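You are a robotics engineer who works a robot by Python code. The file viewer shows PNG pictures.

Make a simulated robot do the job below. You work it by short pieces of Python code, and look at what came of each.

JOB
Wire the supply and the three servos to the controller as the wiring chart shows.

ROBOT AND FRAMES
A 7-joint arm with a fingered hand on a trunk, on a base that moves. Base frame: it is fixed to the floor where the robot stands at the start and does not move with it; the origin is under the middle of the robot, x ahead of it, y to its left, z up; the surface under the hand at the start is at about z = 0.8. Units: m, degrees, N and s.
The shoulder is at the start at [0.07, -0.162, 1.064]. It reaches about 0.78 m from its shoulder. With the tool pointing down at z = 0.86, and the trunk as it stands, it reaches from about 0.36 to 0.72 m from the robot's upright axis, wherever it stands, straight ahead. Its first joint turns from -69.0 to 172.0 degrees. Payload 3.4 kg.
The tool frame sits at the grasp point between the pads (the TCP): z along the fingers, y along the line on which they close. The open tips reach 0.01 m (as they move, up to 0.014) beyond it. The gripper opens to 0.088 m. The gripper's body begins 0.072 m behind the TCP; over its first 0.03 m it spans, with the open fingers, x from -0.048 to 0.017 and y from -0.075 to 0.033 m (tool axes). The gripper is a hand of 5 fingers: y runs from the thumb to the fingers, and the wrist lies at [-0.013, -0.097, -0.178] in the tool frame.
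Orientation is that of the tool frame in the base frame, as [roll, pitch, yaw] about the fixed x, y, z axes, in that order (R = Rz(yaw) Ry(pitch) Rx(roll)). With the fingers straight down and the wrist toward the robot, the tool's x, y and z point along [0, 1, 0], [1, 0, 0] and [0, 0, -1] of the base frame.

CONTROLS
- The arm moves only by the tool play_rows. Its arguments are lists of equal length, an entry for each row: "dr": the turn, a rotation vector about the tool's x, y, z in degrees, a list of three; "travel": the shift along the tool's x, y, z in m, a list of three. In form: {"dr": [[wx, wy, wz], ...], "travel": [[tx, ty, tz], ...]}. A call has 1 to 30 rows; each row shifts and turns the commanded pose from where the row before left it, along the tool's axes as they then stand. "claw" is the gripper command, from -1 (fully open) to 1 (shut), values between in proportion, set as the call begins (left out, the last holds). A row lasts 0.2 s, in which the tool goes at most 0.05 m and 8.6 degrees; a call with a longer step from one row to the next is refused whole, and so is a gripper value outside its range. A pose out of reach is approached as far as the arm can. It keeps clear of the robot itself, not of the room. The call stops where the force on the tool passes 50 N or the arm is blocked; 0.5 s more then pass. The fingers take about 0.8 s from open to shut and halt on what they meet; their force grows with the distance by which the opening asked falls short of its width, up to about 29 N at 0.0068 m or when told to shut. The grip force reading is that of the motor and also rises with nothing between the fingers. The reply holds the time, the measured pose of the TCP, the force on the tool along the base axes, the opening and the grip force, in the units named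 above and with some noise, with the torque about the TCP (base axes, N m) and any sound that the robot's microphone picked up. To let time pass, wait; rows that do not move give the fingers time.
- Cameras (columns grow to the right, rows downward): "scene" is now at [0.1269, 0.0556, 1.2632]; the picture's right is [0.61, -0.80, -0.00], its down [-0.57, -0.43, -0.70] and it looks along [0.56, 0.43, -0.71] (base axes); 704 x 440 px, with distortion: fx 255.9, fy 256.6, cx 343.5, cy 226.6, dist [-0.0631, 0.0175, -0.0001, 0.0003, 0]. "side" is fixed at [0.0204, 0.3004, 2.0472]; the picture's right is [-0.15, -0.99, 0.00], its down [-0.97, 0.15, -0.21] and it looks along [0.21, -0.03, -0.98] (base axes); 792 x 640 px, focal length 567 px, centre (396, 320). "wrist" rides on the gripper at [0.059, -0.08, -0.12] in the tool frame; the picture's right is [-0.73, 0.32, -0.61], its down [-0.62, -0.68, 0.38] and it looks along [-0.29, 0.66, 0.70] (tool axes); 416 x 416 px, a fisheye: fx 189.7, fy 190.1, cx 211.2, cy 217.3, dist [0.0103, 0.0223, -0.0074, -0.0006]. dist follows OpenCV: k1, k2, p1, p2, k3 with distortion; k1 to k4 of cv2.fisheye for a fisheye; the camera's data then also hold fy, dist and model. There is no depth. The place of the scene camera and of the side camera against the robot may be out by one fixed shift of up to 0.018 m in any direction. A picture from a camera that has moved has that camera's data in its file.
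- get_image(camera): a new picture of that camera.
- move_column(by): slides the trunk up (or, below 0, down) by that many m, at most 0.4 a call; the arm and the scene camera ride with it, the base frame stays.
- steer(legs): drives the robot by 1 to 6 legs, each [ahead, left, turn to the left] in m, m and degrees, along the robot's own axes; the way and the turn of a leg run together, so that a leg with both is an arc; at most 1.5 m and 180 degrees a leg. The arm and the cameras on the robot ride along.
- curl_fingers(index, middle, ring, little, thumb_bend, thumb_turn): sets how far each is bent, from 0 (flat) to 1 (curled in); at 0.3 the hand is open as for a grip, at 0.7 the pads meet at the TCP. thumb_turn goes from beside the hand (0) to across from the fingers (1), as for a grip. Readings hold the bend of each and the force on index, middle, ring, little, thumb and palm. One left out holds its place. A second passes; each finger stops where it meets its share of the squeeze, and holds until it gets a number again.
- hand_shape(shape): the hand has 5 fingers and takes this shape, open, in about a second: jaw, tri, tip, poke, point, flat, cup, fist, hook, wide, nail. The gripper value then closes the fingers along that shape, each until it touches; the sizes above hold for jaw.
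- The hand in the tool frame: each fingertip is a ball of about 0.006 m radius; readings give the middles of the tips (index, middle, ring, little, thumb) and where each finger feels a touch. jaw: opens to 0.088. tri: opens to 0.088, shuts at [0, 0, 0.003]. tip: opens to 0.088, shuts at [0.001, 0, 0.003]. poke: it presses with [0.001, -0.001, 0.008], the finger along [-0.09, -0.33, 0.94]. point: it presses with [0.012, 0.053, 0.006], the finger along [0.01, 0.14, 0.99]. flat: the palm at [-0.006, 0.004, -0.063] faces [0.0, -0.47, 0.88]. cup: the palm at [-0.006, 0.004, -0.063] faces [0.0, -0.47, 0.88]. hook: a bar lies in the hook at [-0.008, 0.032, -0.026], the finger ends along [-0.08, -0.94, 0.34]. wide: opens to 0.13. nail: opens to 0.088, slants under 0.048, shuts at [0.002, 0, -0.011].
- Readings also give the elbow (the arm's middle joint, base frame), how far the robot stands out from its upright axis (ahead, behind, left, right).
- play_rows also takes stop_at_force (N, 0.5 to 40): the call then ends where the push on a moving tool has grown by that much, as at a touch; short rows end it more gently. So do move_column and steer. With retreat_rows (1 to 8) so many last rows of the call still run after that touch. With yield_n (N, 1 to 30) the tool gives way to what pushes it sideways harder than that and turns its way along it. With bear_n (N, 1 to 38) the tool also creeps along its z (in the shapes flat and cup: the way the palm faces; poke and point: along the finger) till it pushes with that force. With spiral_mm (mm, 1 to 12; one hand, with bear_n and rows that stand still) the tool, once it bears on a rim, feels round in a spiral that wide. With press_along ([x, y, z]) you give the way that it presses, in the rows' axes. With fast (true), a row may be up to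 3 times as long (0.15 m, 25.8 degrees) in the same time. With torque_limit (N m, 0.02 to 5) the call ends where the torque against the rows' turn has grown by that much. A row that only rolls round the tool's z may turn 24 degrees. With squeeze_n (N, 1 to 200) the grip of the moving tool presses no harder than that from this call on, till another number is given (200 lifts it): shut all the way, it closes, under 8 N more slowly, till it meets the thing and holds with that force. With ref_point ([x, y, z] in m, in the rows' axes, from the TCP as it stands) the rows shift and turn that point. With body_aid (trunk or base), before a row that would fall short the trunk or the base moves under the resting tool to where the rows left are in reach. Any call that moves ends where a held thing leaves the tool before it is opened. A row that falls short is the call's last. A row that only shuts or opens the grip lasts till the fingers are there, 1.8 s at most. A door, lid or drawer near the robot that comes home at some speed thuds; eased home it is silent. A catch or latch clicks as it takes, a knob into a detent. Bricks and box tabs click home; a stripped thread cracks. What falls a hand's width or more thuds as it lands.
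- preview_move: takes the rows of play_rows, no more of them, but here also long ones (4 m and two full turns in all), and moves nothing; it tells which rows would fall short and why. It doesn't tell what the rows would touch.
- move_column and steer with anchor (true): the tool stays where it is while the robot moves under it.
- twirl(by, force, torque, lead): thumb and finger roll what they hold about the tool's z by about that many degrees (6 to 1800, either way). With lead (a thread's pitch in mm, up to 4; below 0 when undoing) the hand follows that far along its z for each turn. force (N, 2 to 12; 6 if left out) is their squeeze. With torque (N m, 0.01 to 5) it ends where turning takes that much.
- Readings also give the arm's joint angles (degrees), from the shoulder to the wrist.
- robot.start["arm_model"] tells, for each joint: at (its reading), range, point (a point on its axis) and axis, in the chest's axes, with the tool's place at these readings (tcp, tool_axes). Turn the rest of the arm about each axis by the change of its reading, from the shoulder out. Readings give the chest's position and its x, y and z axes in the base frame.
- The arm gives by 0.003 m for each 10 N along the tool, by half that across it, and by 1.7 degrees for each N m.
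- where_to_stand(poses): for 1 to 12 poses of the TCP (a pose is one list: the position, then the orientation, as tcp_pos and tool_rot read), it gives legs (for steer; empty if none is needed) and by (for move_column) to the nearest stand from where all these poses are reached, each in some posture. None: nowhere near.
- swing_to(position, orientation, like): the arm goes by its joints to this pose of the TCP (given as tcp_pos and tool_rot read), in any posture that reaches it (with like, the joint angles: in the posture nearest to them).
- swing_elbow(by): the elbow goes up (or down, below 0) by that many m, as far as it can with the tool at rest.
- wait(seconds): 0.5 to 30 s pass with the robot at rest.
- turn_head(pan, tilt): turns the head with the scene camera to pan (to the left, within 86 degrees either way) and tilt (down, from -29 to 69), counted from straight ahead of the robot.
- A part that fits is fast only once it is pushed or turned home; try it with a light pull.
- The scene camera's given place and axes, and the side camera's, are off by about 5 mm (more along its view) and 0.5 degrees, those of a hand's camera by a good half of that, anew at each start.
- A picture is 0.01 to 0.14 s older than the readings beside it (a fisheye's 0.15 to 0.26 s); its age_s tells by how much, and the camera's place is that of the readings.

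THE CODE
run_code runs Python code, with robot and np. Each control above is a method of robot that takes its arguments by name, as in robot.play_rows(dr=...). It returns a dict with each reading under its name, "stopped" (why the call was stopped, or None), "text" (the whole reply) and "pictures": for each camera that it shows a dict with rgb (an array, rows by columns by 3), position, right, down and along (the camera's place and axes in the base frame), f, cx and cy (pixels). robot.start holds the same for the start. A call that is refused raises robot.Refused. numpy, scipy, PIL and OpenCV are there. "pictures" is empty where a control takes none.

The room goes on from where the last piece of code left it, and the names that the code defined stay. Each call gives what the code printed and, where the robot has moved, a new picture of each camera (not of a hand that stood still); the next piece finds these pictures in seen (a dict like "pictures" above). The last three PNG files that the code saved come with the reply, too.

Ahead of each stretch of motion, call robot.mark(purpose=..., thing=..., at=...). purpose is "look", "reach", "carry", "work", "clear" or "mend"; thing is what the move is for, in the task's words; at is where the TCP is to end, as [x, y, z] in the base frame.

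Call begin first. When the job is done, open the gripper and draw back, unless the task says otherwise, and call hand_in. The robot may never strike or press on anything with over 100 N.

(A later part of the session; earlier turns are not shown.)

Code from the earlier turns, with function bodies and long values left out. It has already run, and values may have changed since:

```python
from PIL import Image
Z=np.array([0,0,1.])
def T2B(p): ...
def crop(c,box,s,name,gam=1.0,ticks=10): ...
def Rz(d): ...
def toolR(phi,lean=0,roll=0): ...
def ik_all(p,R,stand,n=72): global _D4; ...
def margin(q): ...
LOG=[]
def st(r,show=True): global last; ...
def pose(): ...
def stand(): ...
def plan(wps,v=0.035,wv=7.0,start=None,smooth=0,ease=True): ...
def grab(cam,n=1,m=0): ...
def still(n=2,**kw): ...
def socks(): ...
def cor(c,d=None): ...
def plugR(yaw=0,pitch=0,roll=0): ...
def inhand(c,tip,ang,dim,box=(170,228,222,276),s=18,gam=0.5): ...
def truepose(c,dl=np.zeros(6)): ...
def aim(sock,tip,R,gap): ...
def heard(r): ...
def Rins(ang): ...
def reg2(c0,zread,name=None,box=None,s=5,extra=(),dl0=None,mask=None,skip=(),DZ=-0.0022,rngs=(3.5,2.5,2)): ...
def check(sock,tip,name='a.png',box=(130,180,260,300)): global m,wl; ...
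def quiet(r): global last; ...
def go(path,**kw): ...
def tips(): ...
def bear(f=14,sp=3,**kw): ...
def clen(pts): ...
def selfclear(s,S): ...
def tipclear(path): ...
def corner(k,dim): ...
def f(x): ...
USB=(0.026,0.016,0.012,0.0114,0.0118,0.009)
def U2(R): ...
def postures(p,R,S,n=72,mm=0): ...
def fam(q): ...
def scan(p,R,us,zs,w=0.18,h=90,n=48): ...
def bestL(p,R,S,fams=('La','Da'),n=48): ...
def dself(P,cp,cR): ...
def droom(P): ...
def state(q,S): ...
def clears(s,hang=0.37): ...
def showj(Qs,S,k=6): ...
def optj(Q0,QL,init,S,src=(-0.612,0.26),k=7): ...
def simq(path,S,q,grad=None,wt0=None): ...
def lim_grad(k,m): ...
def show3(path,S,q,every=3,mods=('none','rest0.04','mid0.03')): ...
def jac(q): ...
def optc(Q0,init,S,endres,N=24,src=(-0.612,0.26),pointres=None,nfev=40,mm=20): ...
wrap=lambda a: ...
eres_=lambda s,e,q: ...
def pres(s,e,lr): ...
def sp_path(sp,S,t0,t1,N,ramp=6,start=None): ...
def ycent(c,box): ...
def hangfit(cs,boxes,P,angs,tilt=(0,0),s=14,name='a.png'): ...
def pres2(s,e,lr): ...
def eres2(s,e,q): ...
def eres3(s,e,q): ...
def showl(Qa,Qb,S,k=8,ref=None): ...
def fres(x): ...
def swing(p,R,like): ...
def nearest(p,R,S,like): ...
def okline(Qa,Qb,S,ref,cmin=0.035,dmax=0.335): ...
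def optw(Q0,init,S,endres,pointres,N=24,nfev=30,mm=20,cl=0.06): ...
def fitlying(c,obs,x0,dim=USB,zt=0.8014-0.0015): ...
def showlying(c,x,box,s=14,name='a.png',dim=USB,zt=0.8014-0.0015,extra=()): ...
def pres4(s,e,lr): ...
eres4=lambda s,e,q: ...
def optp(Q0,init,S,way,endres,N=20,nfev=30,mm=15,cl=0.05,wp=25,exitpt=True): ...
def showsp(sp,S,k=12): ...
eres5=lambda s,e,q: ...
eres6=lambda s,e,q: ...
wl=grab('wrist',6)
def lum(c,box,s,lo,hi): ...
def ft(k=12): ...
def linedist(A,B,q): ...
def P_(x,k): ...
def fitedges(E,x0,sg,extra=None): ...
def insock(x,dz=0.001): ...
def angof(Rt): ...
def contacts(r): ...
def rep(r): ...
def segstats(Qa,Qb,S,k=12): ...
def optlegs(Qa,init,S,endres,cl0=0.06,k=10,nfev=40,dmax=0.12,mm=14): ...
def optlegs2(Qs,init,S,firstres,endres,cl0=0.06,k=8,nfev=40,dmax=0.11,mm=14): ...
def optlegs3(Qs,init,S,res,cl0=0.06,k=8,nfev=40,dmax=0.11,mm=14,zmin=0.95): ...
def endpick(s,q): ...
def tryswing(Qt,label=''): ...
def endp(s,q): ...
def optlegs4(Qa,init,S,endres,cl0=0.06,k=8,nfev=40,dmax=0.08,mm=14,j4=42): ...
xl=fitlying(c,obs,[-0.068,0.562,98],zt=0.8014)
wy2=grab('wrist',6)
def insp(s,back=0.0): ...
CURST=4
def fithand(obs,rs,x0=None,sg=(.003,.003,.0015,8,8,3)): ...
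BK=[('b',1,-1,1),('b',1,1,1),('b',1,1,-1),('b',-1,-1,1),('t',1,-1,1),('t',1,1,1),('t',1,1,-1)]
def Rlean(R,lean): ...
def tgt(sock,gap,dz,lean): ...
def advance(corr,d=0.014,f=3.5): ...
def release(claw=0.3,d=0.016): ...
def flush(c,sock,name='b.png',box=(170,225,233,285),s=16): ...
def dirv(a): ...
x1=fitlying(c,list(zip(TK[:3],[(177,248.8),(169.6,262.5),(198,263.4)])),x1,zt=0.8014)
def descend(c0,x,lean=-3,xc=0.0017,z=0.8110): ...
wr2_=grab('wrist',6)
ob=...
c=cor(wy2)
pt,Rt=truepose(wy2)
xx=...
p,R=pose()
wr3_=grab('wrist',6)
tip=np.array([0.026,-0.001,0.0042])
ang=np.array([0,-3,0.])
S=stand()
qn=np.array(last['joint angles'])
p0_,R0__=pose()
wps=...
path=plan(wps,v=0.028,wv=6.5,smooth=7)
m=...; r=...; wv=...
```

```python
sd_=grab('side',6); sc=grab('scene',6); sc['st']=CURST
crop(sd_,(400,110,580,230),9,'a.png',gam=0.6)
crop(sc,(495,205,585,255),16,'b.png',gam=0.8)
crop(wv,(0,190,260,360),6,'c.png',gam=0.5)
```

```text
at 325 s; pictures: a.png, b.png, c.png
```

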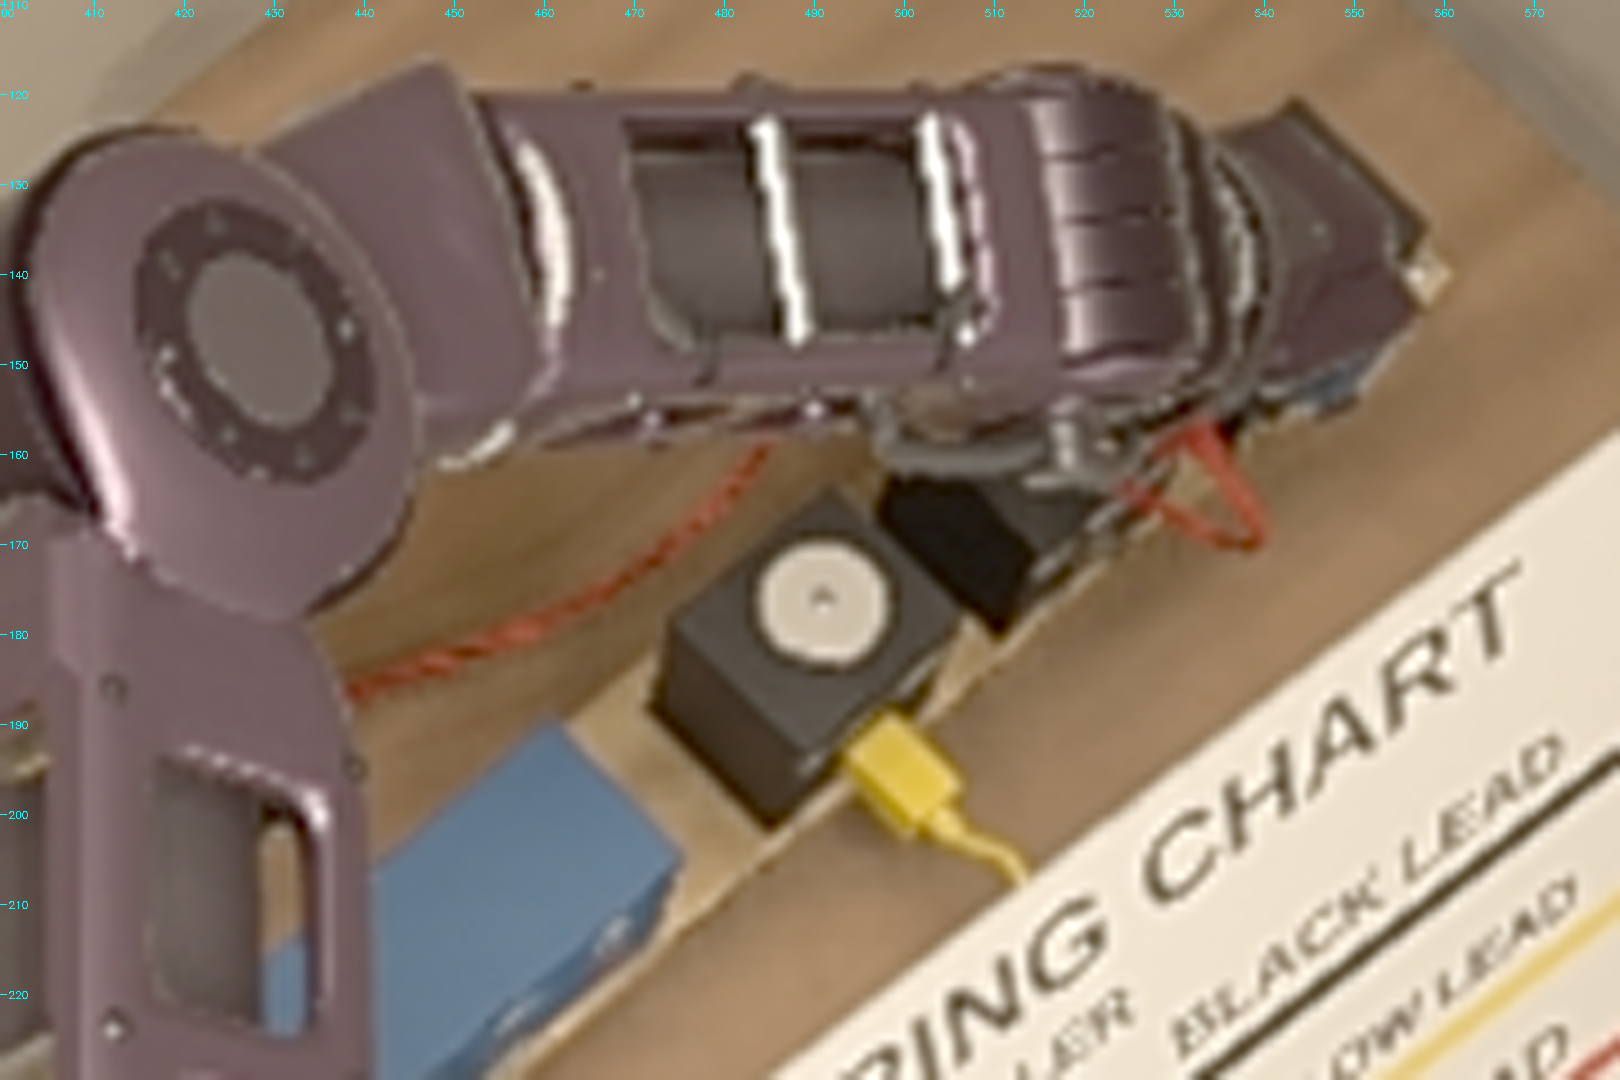

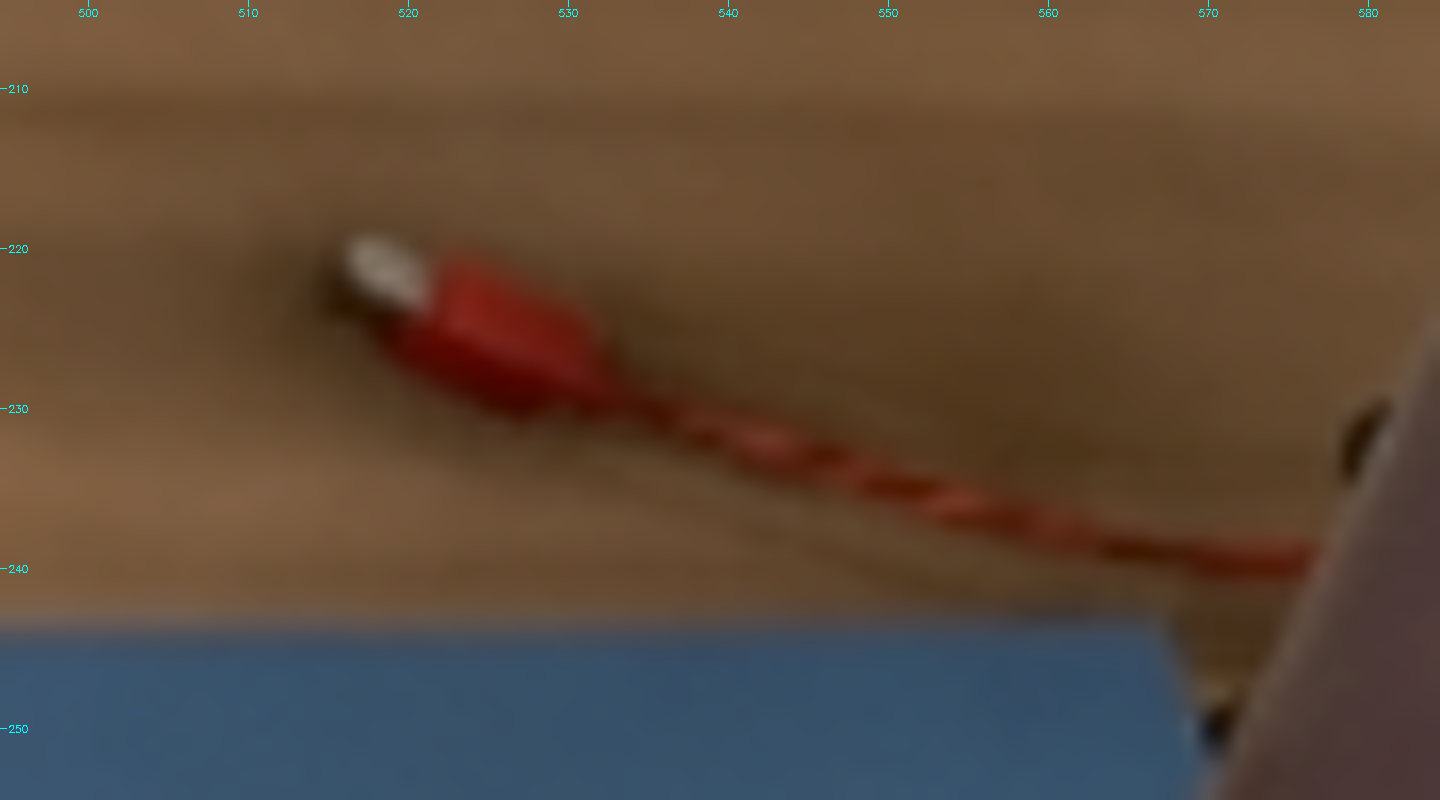

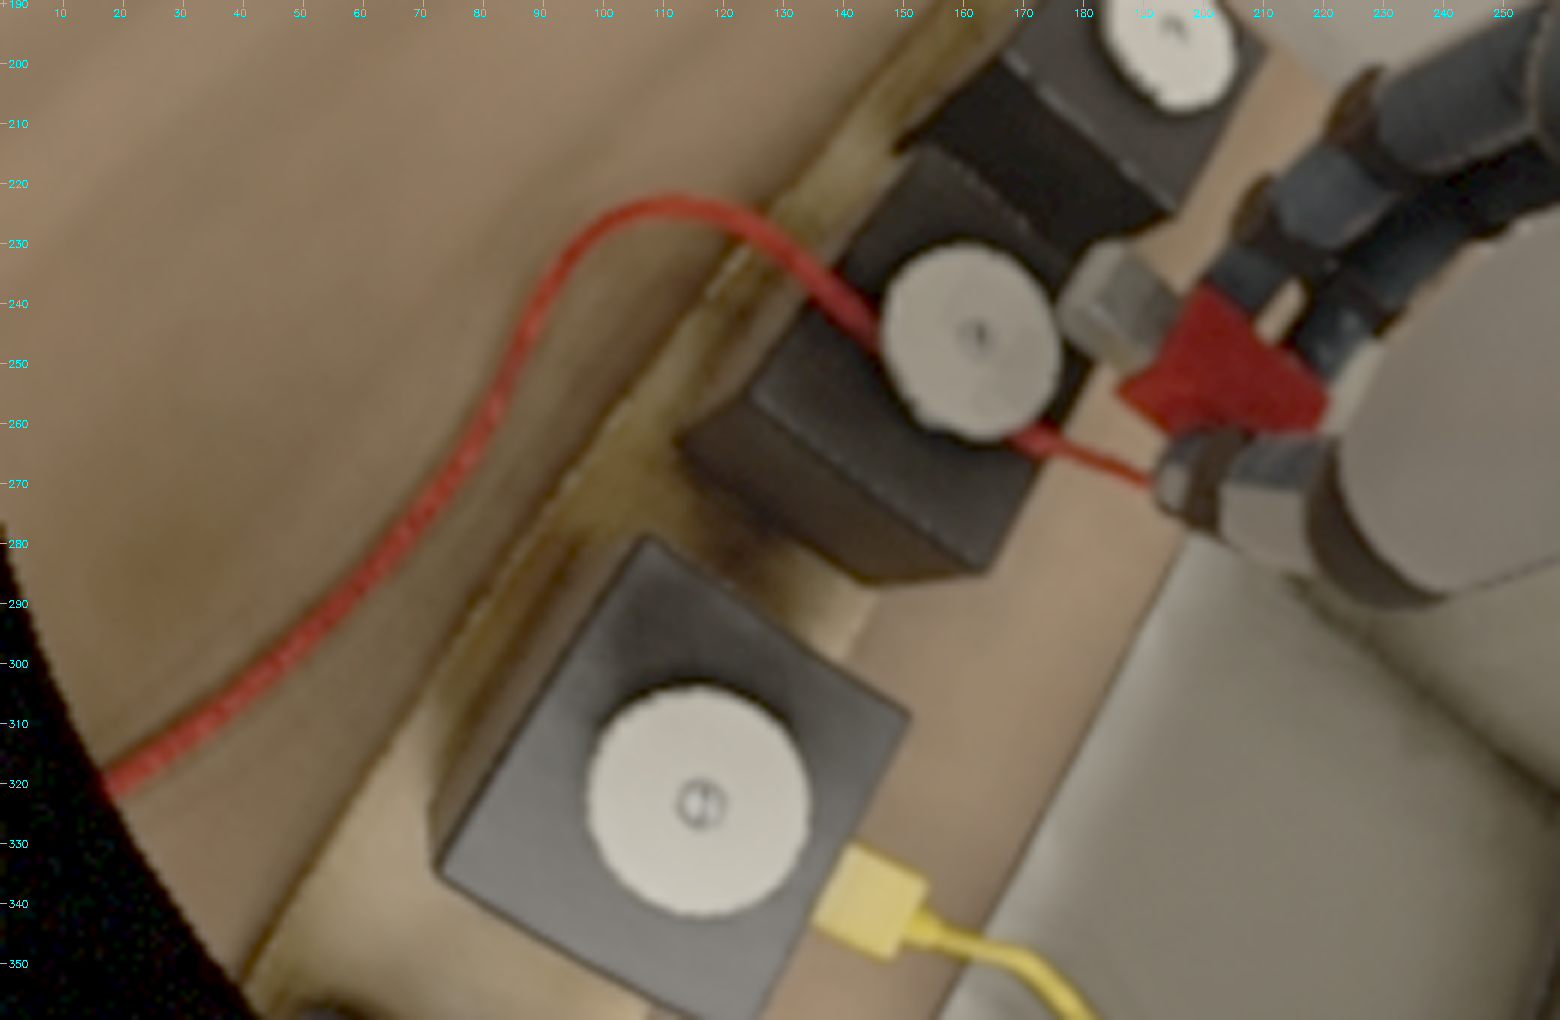

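```python
tip,ang=fithand(list(zip(BK,[(200,235.0),(192.8,250.6),(184.8,254.3),(221.8,253.4),(187,229.0),(181.0,240.6),(175.3,243.6)])),LOG[-2:],x0=np.array([0.026,0,0.003,0,0,0]))
p,R=truepose(wv,m['dl']); off=pose()[0]-p; print('off',off)
Ri=Rins(ang); print(Ri.round(3))
S=stand(); qn=np.array(last['joint angles'])
pa_,Ra_=tgt('v2',0.006,0.05,5)
wps=[(np.array([0.362,0.438,0.915]),toolR(91,5)),(pa_+[-0.041,0,0],Ra_)]
path=plan(wps,v=0.016,wv=4,smooth=4); show3(path,S,qn,every=0)
r=go(path); rep(r)
wv2=grab('wrist',4); wv2['st']=CURST; crop(wv2,(0,130,280,360),6,'a.png',gam=0.5)
```

```text
tip [0.0256 0.0009 0.0021] ang [0.4 1.4 1.5] +- [0.3 0.5 0.8 1.  1.4 1.7] res [-0.1  0.2 -0.2  0.1 -0.6  0.4  0.6  0.2  0.2 -0.1  0.1 -0.5 -0.1  0. ] [ 1.9 -0.7]
off [ 0.0007 -0.0024  0.0013]
[[-0.015  1.     0.027]
 [ 1.     0.016 -0.024]
 [-0.025  0.027 -0.999]]
none min room 0.024 self 0.186 lead 0.077 0.107 at [5 5 0 5] margin 24 at 5 err 0.000 end [ 87.  29. 123.  88. -55. -25. -57.] [0.05 0.5  1.2 ]
rest0.04 min room 0.024 self 0.169 lead 0.077 0.107 at [5 5 0 5] margin 28 at 0 err 0.000 end [ 70.  22. 110.  88. -55. -42. -37.] [0.01 0.51 1.13]
mid0.03 min room 0.024 self 0.181 lead 0.077 0.107 at [5 5 0 5] margin 26 at 0 err 0.000 end [ 81.  26. 119.  88. -56. -31. -50.] [0.03 0.51 1.18]
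t 326.4 stop  p [0.3563 0.418  0.8869] phi 90.9 zdir [ 0.028 -0.113 -0.993] F [-0.4  0.1  0.6] w 0.0119 gf 12.0
   q [85.9, 27.9, 121.8, 89.0, -55.1, -26.5, -55.9] el [0.044 0.506 1.195] stand [-0.284  0.178 90.05   1.229]
    [] T [0.02 0.02 0.  ] [[0.0067, 0.0131, 0.0029], [-0.0086, 0.011, 0.0035], [0.0002, -0.0124, 0.003]] [4.3, 6.1, 0.0, 0.0, 10.4, 0.0] mF
at 326 s; pictures: scene, wrist, side, a.png
```

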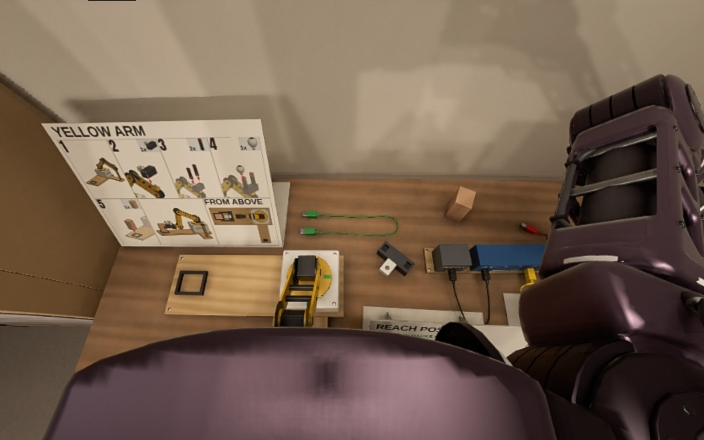

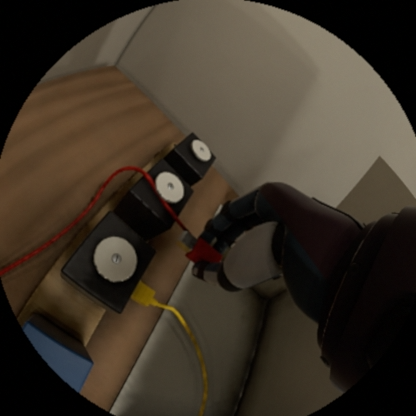

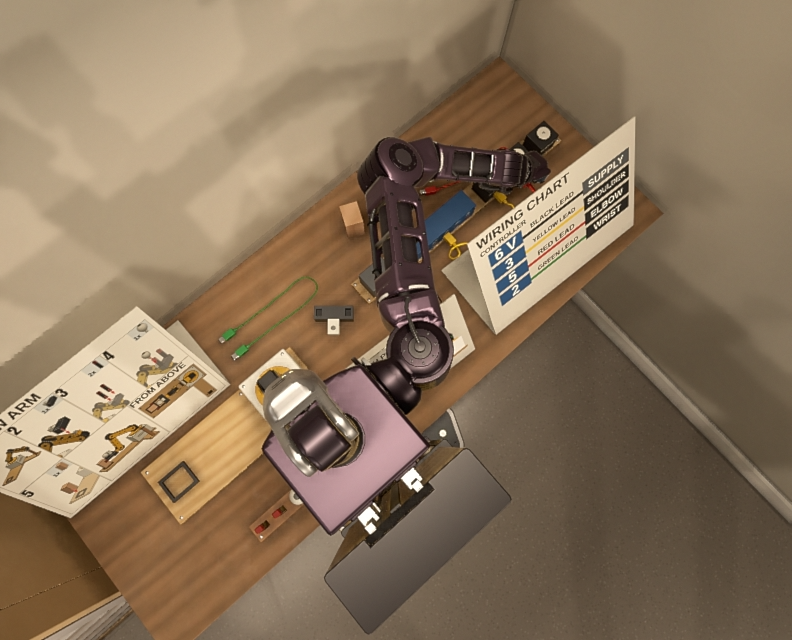

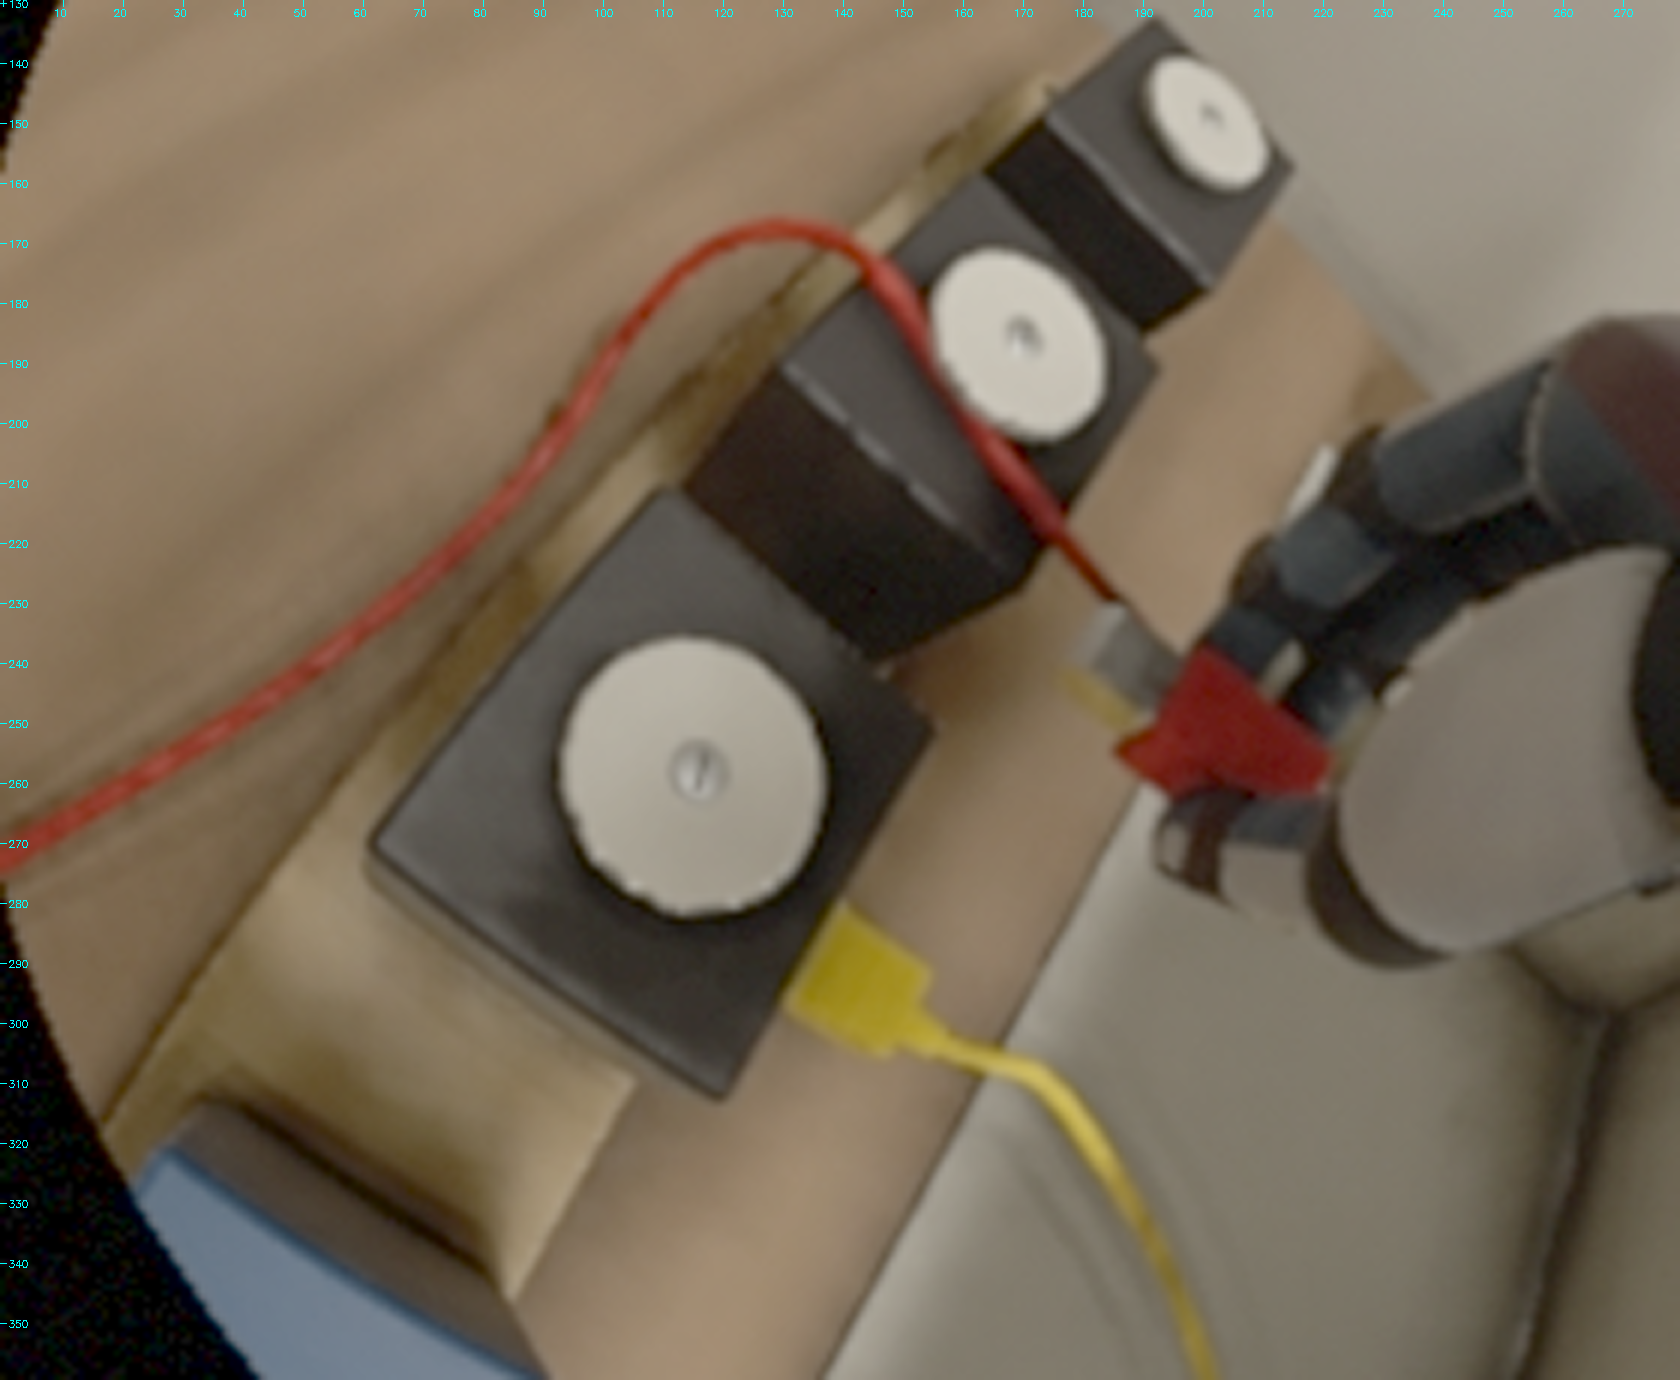

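```python
S=stand(); qn=np.array(last['joint angles']); p0_,R0__=pose()
def tgty(sock,gap,dz,lean,yaw,du=0):
    Rr=Rz(yaw)@Rlean(Ri,lean); return aim(sock,tip,Rr,gap)+Z*(dz+0.0007)+off+[du,0,0],Rr
for yaw in (-15,-25):
    wps=[tgty('v2',0.008,0.05,3,yaw,-0.048),tgty('v2',0.009,0.048,3,yaw,0.0),tgty('v2',0.009,0.025,2,yaw,0.014),tgty('v2',0.007,0.003,0,yaw*0.4,0.005),tgty('v2',0.005,0,0,0)]
    print([w[0].round(3) for w in wps])
    path=plan(wps,v=0.016,wv=5,smooth=4); show3(path,S,qn,every=1,mods=('none',))
```

```text
[array([0.343, 0.417, 0.886]), array([0.391, 0.416, 0.884]), array([0.405, 0.416, 0.86 ]), array([0.4  , 0.417, 0.837]), array([0.398, 0.418, 0.834])]
none min room 0.017 self 0.186 lead 0.061 0.107 at [11  0  6  0] margin 0 at 9 err 0.000 end [ 89.  50. 146.  70. -37. -10. -94.] [0.12 0.44 1.2 ]
     0 [0.35 0.42 0.89] [ 87.  29. 123.  88. -57. -24. -53.] [0.04 0.51 1.2 ] [0.028 0.186 0.092 0.107]
     1 [0.35 0.42 0.89] [ 90.  29. 126.  88. -62. -19. -48.] [0.05 0.51 1.21] [0.033 0.187 0.098 0.107]
     2 [0.35 0.42 0.89] [ 94.  31. 129.  88. -68. -13. -42.] [0.05 0.5  1.23] [0.039 0.189 0.105 0.107]
     3 [0.35 0.42 0.89] [101.  37. 135.  86. -80.  -2. -37.] [0.08 0.48 1.25] [0.043 0.195 0.102 0.107]
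     4 [0.37 0.42 0.88] [110.  48. 143.  82. -85.  11. -45.] [0.12 0.44 1.27] [0.044 0.204 0.087 0.107]
     5 [0.38 0.42 0.88] [112.  53. 146.  77. -81.  15. -55.] [0.13 0.42 1.27] [0.044 0.209 0.073 0.107]
     6 [0.39 0.42 0.88] [106.  52. 146.  72. -64.  12. -69.] [0.13 0.42 1.26] [0.045 0.209 0.061 0.107]
     7 [0.4  0.42 0.87] [ 99.  51. 146.  68. -41.   9. -87.] [0.13 0.43 1.23] [0.041 0.208 1.    1.   ]
     8 [0.4  0.42 0.85] [ 94.  51. 147.  67. -35.   4. -93.] [0.12 0.43 1.22] [0.033 0.208 1.    1.   ]
     9 [0.4  0.42 0.84] [ 91.  50. 147.  68. -36.  -3. -92.] [0.12 0.43 1.21] [0.025 0.207 1.    1.   ]
     10 [0.4  0.42 0.84] [ 90.  50. 146.  69. -36.  -8. -93.] [0.12 0.44 1.21] [0.019 0.207 1.    1.   ]
     11 [0.4  0.42 0.83] [ 89.  50. 146.  70. -37. -10. -94.] [0.12 0.44 1.2 ] [0.017 0.207 1.    1.   ]
[array([0.339, 0.418, 0.886]), array([0.387, 0.417, 0.884]), array([0.401, 0.417, 0.86 ]), array([0.398, 0.417, 0.837]), array([0.398, 0.418, 0.834])]
none min room 0.017 self 0.186 lead 0.071 0.107 at [15  0  8  0] margin 0 at 11 err 0.000 end [ 89.  50. 146.  70. -37. -10. -94.] [0.12 0.44 1.2 ]
     0 [0.35 0.42 0.89] [ 87.  29. 123.  88. -58. -24. -53.] [0.04 0.51 1.2 ] [0.029 0.186 0.092 0.107]
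     1 [0.35 0.42 0.89] [ 90.  30. 126.  88. -64. -18. -47.] [0.05 0.5  1.21] [0.036 0.187 0.098 0.107]
     2 [0.35 0.42 0.89] [ 95.  32. 130.  87. -72. -10. -40.] [0.06 0.5  1.23] [0.043 0.19  0.104 0.107]
     3 [0.34 0.42 0.89] [108.  43. 141.  87. -86.   9. -38.] [0.1  0.46 1.28] [0.049 0.199 0.109 0.107]
     4 [0.34 0.42 0.89] [111.  45. 144.  86. -78.  16. -46.] [0.11 0.45 1.28] [0.056 0.201 0.115 0.107]
     5 [0.35 0.42 0.89] [109.  45. 144.  83. -64.  17. -56.] [0.11 0.45 1.28] [0.061 0.201 0.113 0.107]
     6 [0.36 0.42 0.88] [110.  49. 146.  79. -63.  20. -60.] [0.12 0.44 1.27] [0.061 0.205 0.098 0.107]
     7 [0.38 0.42 0.88] [108.  50. 147.  74. -54.  20. -70.] [0.12 0.43 1.26] [0.062 0.206 0.084 0.107]
     8 [0.39 0.42 0.88] [103.  50. 147.  69. -41.  19. -81.] [0.12 0.44 1.25] [0.054 0.207 0.071 0.107]
     9 [0.4  0.42 0.87] [ 96.  49. 147.  64. -26.  18. -91.] [0.12 0.44 1.23] [0.047 0.207 1.    1.   ]
     10 [0.4  0.42 0.85] [ 93.  49. 147.  64. -21.  13. -96.] [0.12 0.44 1.22] [0.042 0.206 1.    1.   ]
     11 [0.4  0.42 0.85] [ 92.  49. 147.  66. -21.   7. -99.] [0.12 0.44 1.21] [0.04  0.206 1.    1.   ]
     12 [0.4  0.42 0.84] [  91.   49.  147.   67.   -5.    2. -117.] [0.12 0.44 1.21] [0.033 0.206 1.    1.   ]
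     13 [0.4  0.42 0.84] [ 90.  50. 147.  69. -35.  -3. -91.] [0.12 0.44 1.21] [0.026 0.207 1.    1.   ]
     14 [0.4  0.42 0.84] [ 89.  50. 146.  69. -36.  -8. -93.] [0.12 0.44 1.2 ] [0.02  0.207 1.    1.   ]
     15 [0.4  0.42 0.83] [ 89.  50. 146.  70. -37. -10. -94.] [0.12 0.44 1.2 ] [0.017 0.207 1.    1.   ]
at 326 s; pictures: none, as the robot has not moved
```

```python
def elbow_at(p,R,S,q,zel):
    sols=[s for s in ik_all(np.array(p,float),R,S,360) if margin(s['q'])>0 and fam(s['q'])[1]==fam(q)[1] and s['q'][2]>45 and abs(s['q'][0]-q[0])<70]
    return min(sols,key=lambda s:abs(s['el'][2]-zel))['q']
yaw=-22
wps=[tgty('v2',0.008,0.05,3,yaw,-0.048),tgty('v2',0.009,0.048,3,yaw,0.0),tgty('v2',0.009,0.025,3,yaw,0.014),tgty('v2',0.007,0.003,1,yaw*0.4,0.005),tgty('v2',0.005,0,0,0)]
path=plan(wps,v=0.016,wv=5,smooth=4)
for zel in (1.13,1.10,1.07):
    q=elbow_at(p0_,R0__,S,qn,zel); print(zel,q.round(),clears(state(q,S))[:2])
    show3(path,S,q,every=2 if zel==1.10 else 0,mods=('mid0.03','none'))
```

```text
1.13 [ 71.  22. 110.  88. -55. -41. -38.] (np.float64(0.025024037076736033), np.float64(0.1697678754765084))
mid0.03 min room 0.028 self 0.165 lead 0.064 0.107 at [ 0 14  8  0] margin 36 at 2 err 0.000 end [ 52.  27. 107.  70. -46. -45. -22.] [0.04 0.45 1.06]
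none min room 0.028 self 0.170 lead 0.064 0.107 at [0 0 8 0] margin 23 at 12 err 0.000 end [ 68.  34. 123.  70. -54. -31. -40.] [0.07 0.47 1.12]
1.1 [ 64.  20. 105.  88. -53. -47. -31.] (np.float64(0.025032249610553794), np.float64(0.16165062405290045))
mid0.03 min room 0.028 self 0.159 lead 0.064 0.107 at [0 4 8 0] margin 33 at 14 err 0.000 end [ 47.  26. 101.  70. -43. -48. -16.] [0.04 0.44 1.05]
none min room 0.028 self 0.162 lead 0.064 0.107 at [0 0 8 0] margin 32 at 13 err 0.000 end [ 60.  30. 115.  70. -50. -38. -31.] [0.05 0.46 1.09]
     0 [0.35 0.42 0.89] [ 65.  19. 105.  88. -55. -46. -28.] [0.  0.5 1.1] [0.028 0.162 0.092 0.107]
     2 [0.35 0.42 0.89] [ 68.  19. 107.  88. -66. -42. -14.] [0.   0.51 1.12] [0.042 0.163 0.104 0.107]
     4 [0.34 0.42 0.89] [ 70.  18. 108.  86. -77. -40.   2.] [-0.    0.51  1.12] [0.054 0.164 0.115 0.107]
     6 [0.37 0.42 0.88] [ 68.  24. 107.  77. -82. -41.   9.] [0.02 0.5  1.12] [0.057 0.171 0.088 0.107]
     8 [0.4  0.42 0.87] [ 65.  29. 107.  67. -85. -41.  16.] [0.05 0.48 1.11] [0.049 0.175 0.064 0.107]
     10 [0.4  0.42 0.85] [ 63.  30. 111.  65. -79. -37.   6.] [0.05 0.47 1.1 ] [0.04  0.176 1.    1.   ]
     12 [0.4  0.42 0.84] [ 62.  30. 115.  68. -62. -34. -17.] [0.05 0.47 1.1 ] [0.037 0.175 1.    1.   ]
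     14 [0.4  0.42 0.83] [ 60.  30. 115.  70. -50. -38. -31.] [0.05 0.46 1.09] [0.03  0.173 1.    1.   ]
1.07 [ 57.  18.  99.  88. -50. -53. -25.] (np.float64(0.025040786655014233), np.float64(0.1536444432193463))
mid0.03 min room 0.025 self 0.152 lead 0.064 0.107 at [14  4  8  0] margin 28 at 7 err 0.000 end [ 42.  26.  96.  70. -39. -52. -11.] [0.03 0.42 1.03]
none min room 0.028 self 0.154 lead 0.064 0.107 at [0 0 8 0] margin 29 at 0 err 0.000 end [ 53.  28. 107.  70. -46. -44. -22.] [0.04 0.45 1.07]
at 326 s; pictures: none, as the robot has not moved
```

```python
r=robot.swing_elbow(by=-0.085); st(r)
path=plan(wps[:2],v=0.016,wv=5,smooth=4); r=go(path); rep(r)
wv2=grab('wrist',4); wv2['st']=CURST; crop(wv2,(0,150,280,380),6,'a.png',gam=0.5)
```

```text
t 327.4 stop None p [0.3562 0.4176 0.8865] phi 90.9 zdir [ 0.028 -0.113 -0.993] F [-0.3 -0.4  0.5] w 0.0119 gf 12.3
   q [67.7, 20.1, 106.5, 89.4, -54.2, -45.1, -34.1] el [0.008 0.499 1.11 ] stand [-0.283  0.178 90.046  1.224]
t 329.8 stop  p [0.3878 0.4171 0.8836] phi 69.0 zdir [-0.008 -0.085 -0.996] F [-0.7  0.6 -1.2] w 0.0118 gf 11.7
   q [68.9, 26.8, 106.7, 73.0, -85.8, -41.0, 11.7] el [0.039 0.489 1.119] stand [-0.283  0.178 90.05   1.224]
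    [] T [ 0.02 -0.01 -0.01] [[0.0067, 0.0122, 0.0024], [-0.0086, 0.011, 0.0035], [0.0002, -0.0124, 0.003]] [4.3, 6.2, 0.0, 0.1, 10.4, 0.0] mF
at 330 s; pictures: scene, wrist, side, a.png
```

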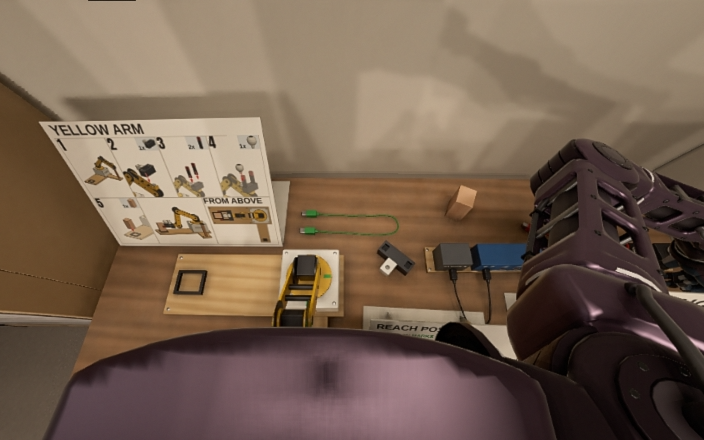

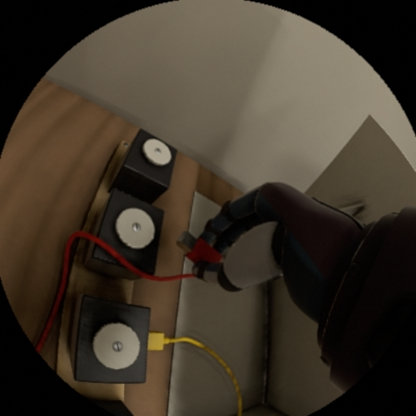

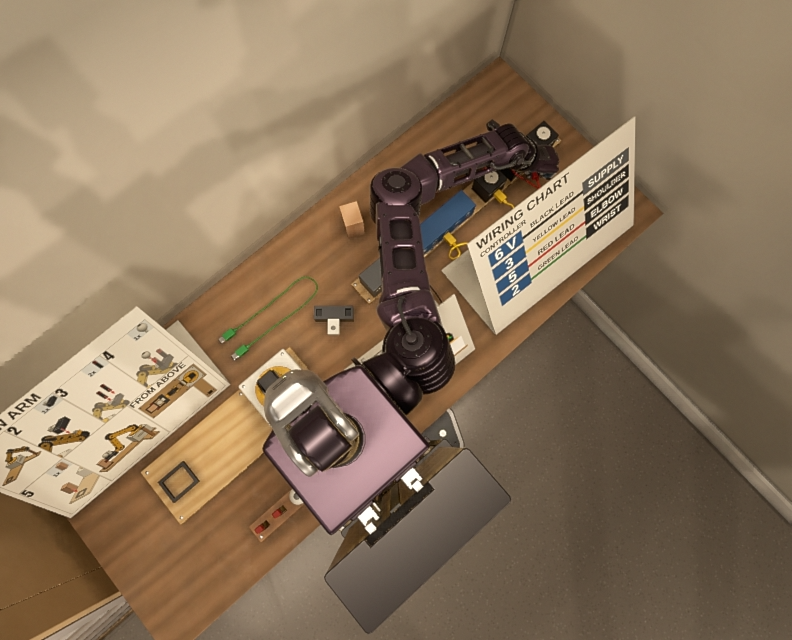

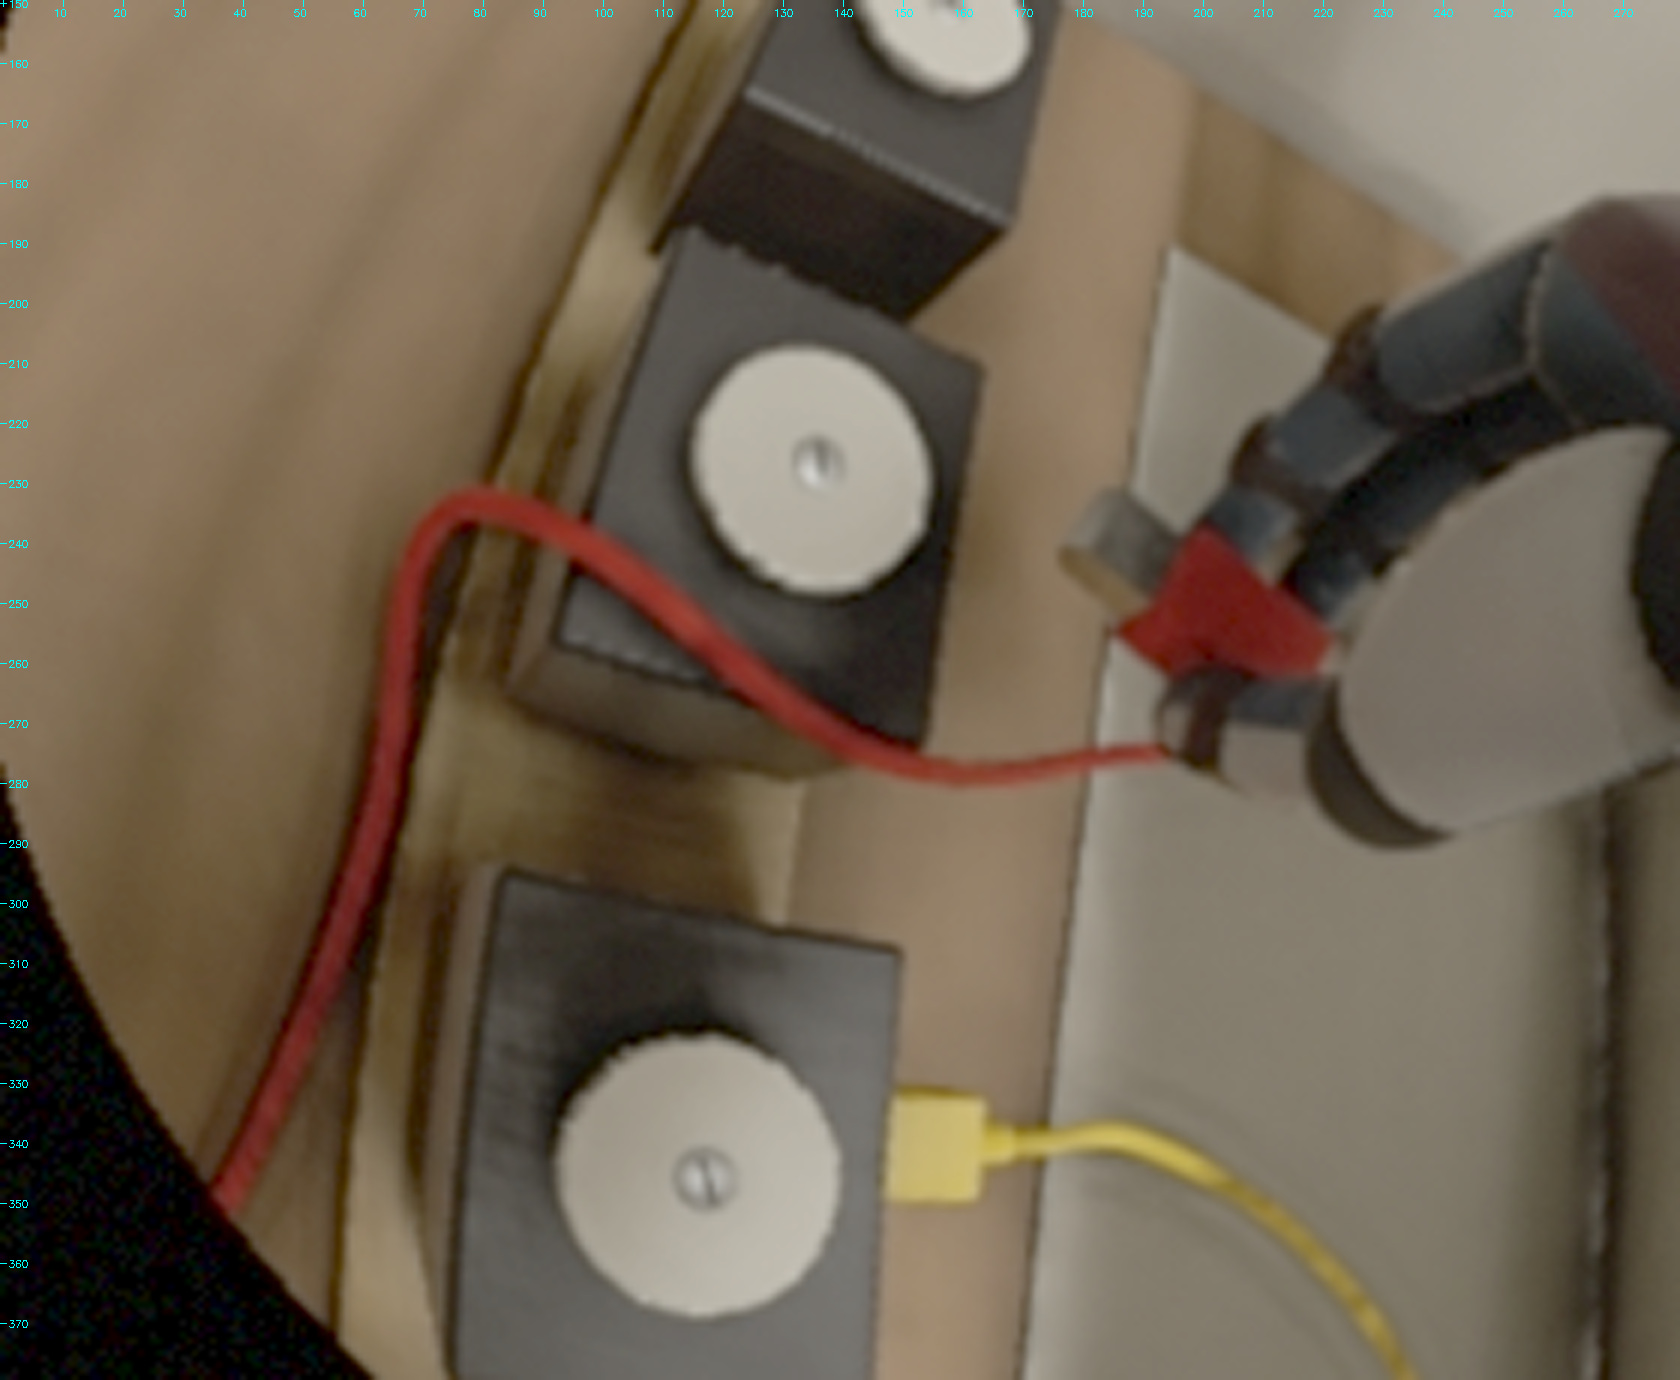

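```python
path=plan(wps[2:],v=0.016,wv=5,smooth=4); r=go(path+[path[-1]]); rep(r)
p,R=check('v2',tip,'a.png',box=(100,150,280,350)); wv2=wl
Image.fromarray(inhand(wv2,tip,ang,USB,box=(168,225,228,285),s=16,gam=0.5)).save('b.png')
print((R@plugR(*ang)).round(3))
```

```text
t 331.9 stop  p [0.3993 0.4183 0.8342] phi 90.7 zdir [ 0.033 -0.021 -0.999] F [ 0.8  0.5 -0.2] w 0.0109 gf 12.3
   q [62.0, 29.9, 115.0, 71.6, -50.1, -37.8, -32.5] el [0.052 0.467 1.093] stand [-0.283  0.178 90.046  1.224]
    [] T [ 0.02 -0.04 -0.02] [[0.0056, 0.0117, 0.0033], [-0.0072, 0.0105, 0.003], [0.0002, -0.0124, 0.003]] [4.6, 6.9, 0.1, 0.0, 11.5, 0.1] mF 
reg [-1.73  2.11 -2.14  0.05 -0.39 -0.38] n 138 mad 0.39 tip-socket [ 3.4 -6.3  0.2]
[[-0.002 -1.    -0.014]
 [ 1.    -0.002 -0.003]
 [ 0.003 -0.014  1.   ]]
at 332 s; pictures: scene, wrist, side, a.png, b.png
```

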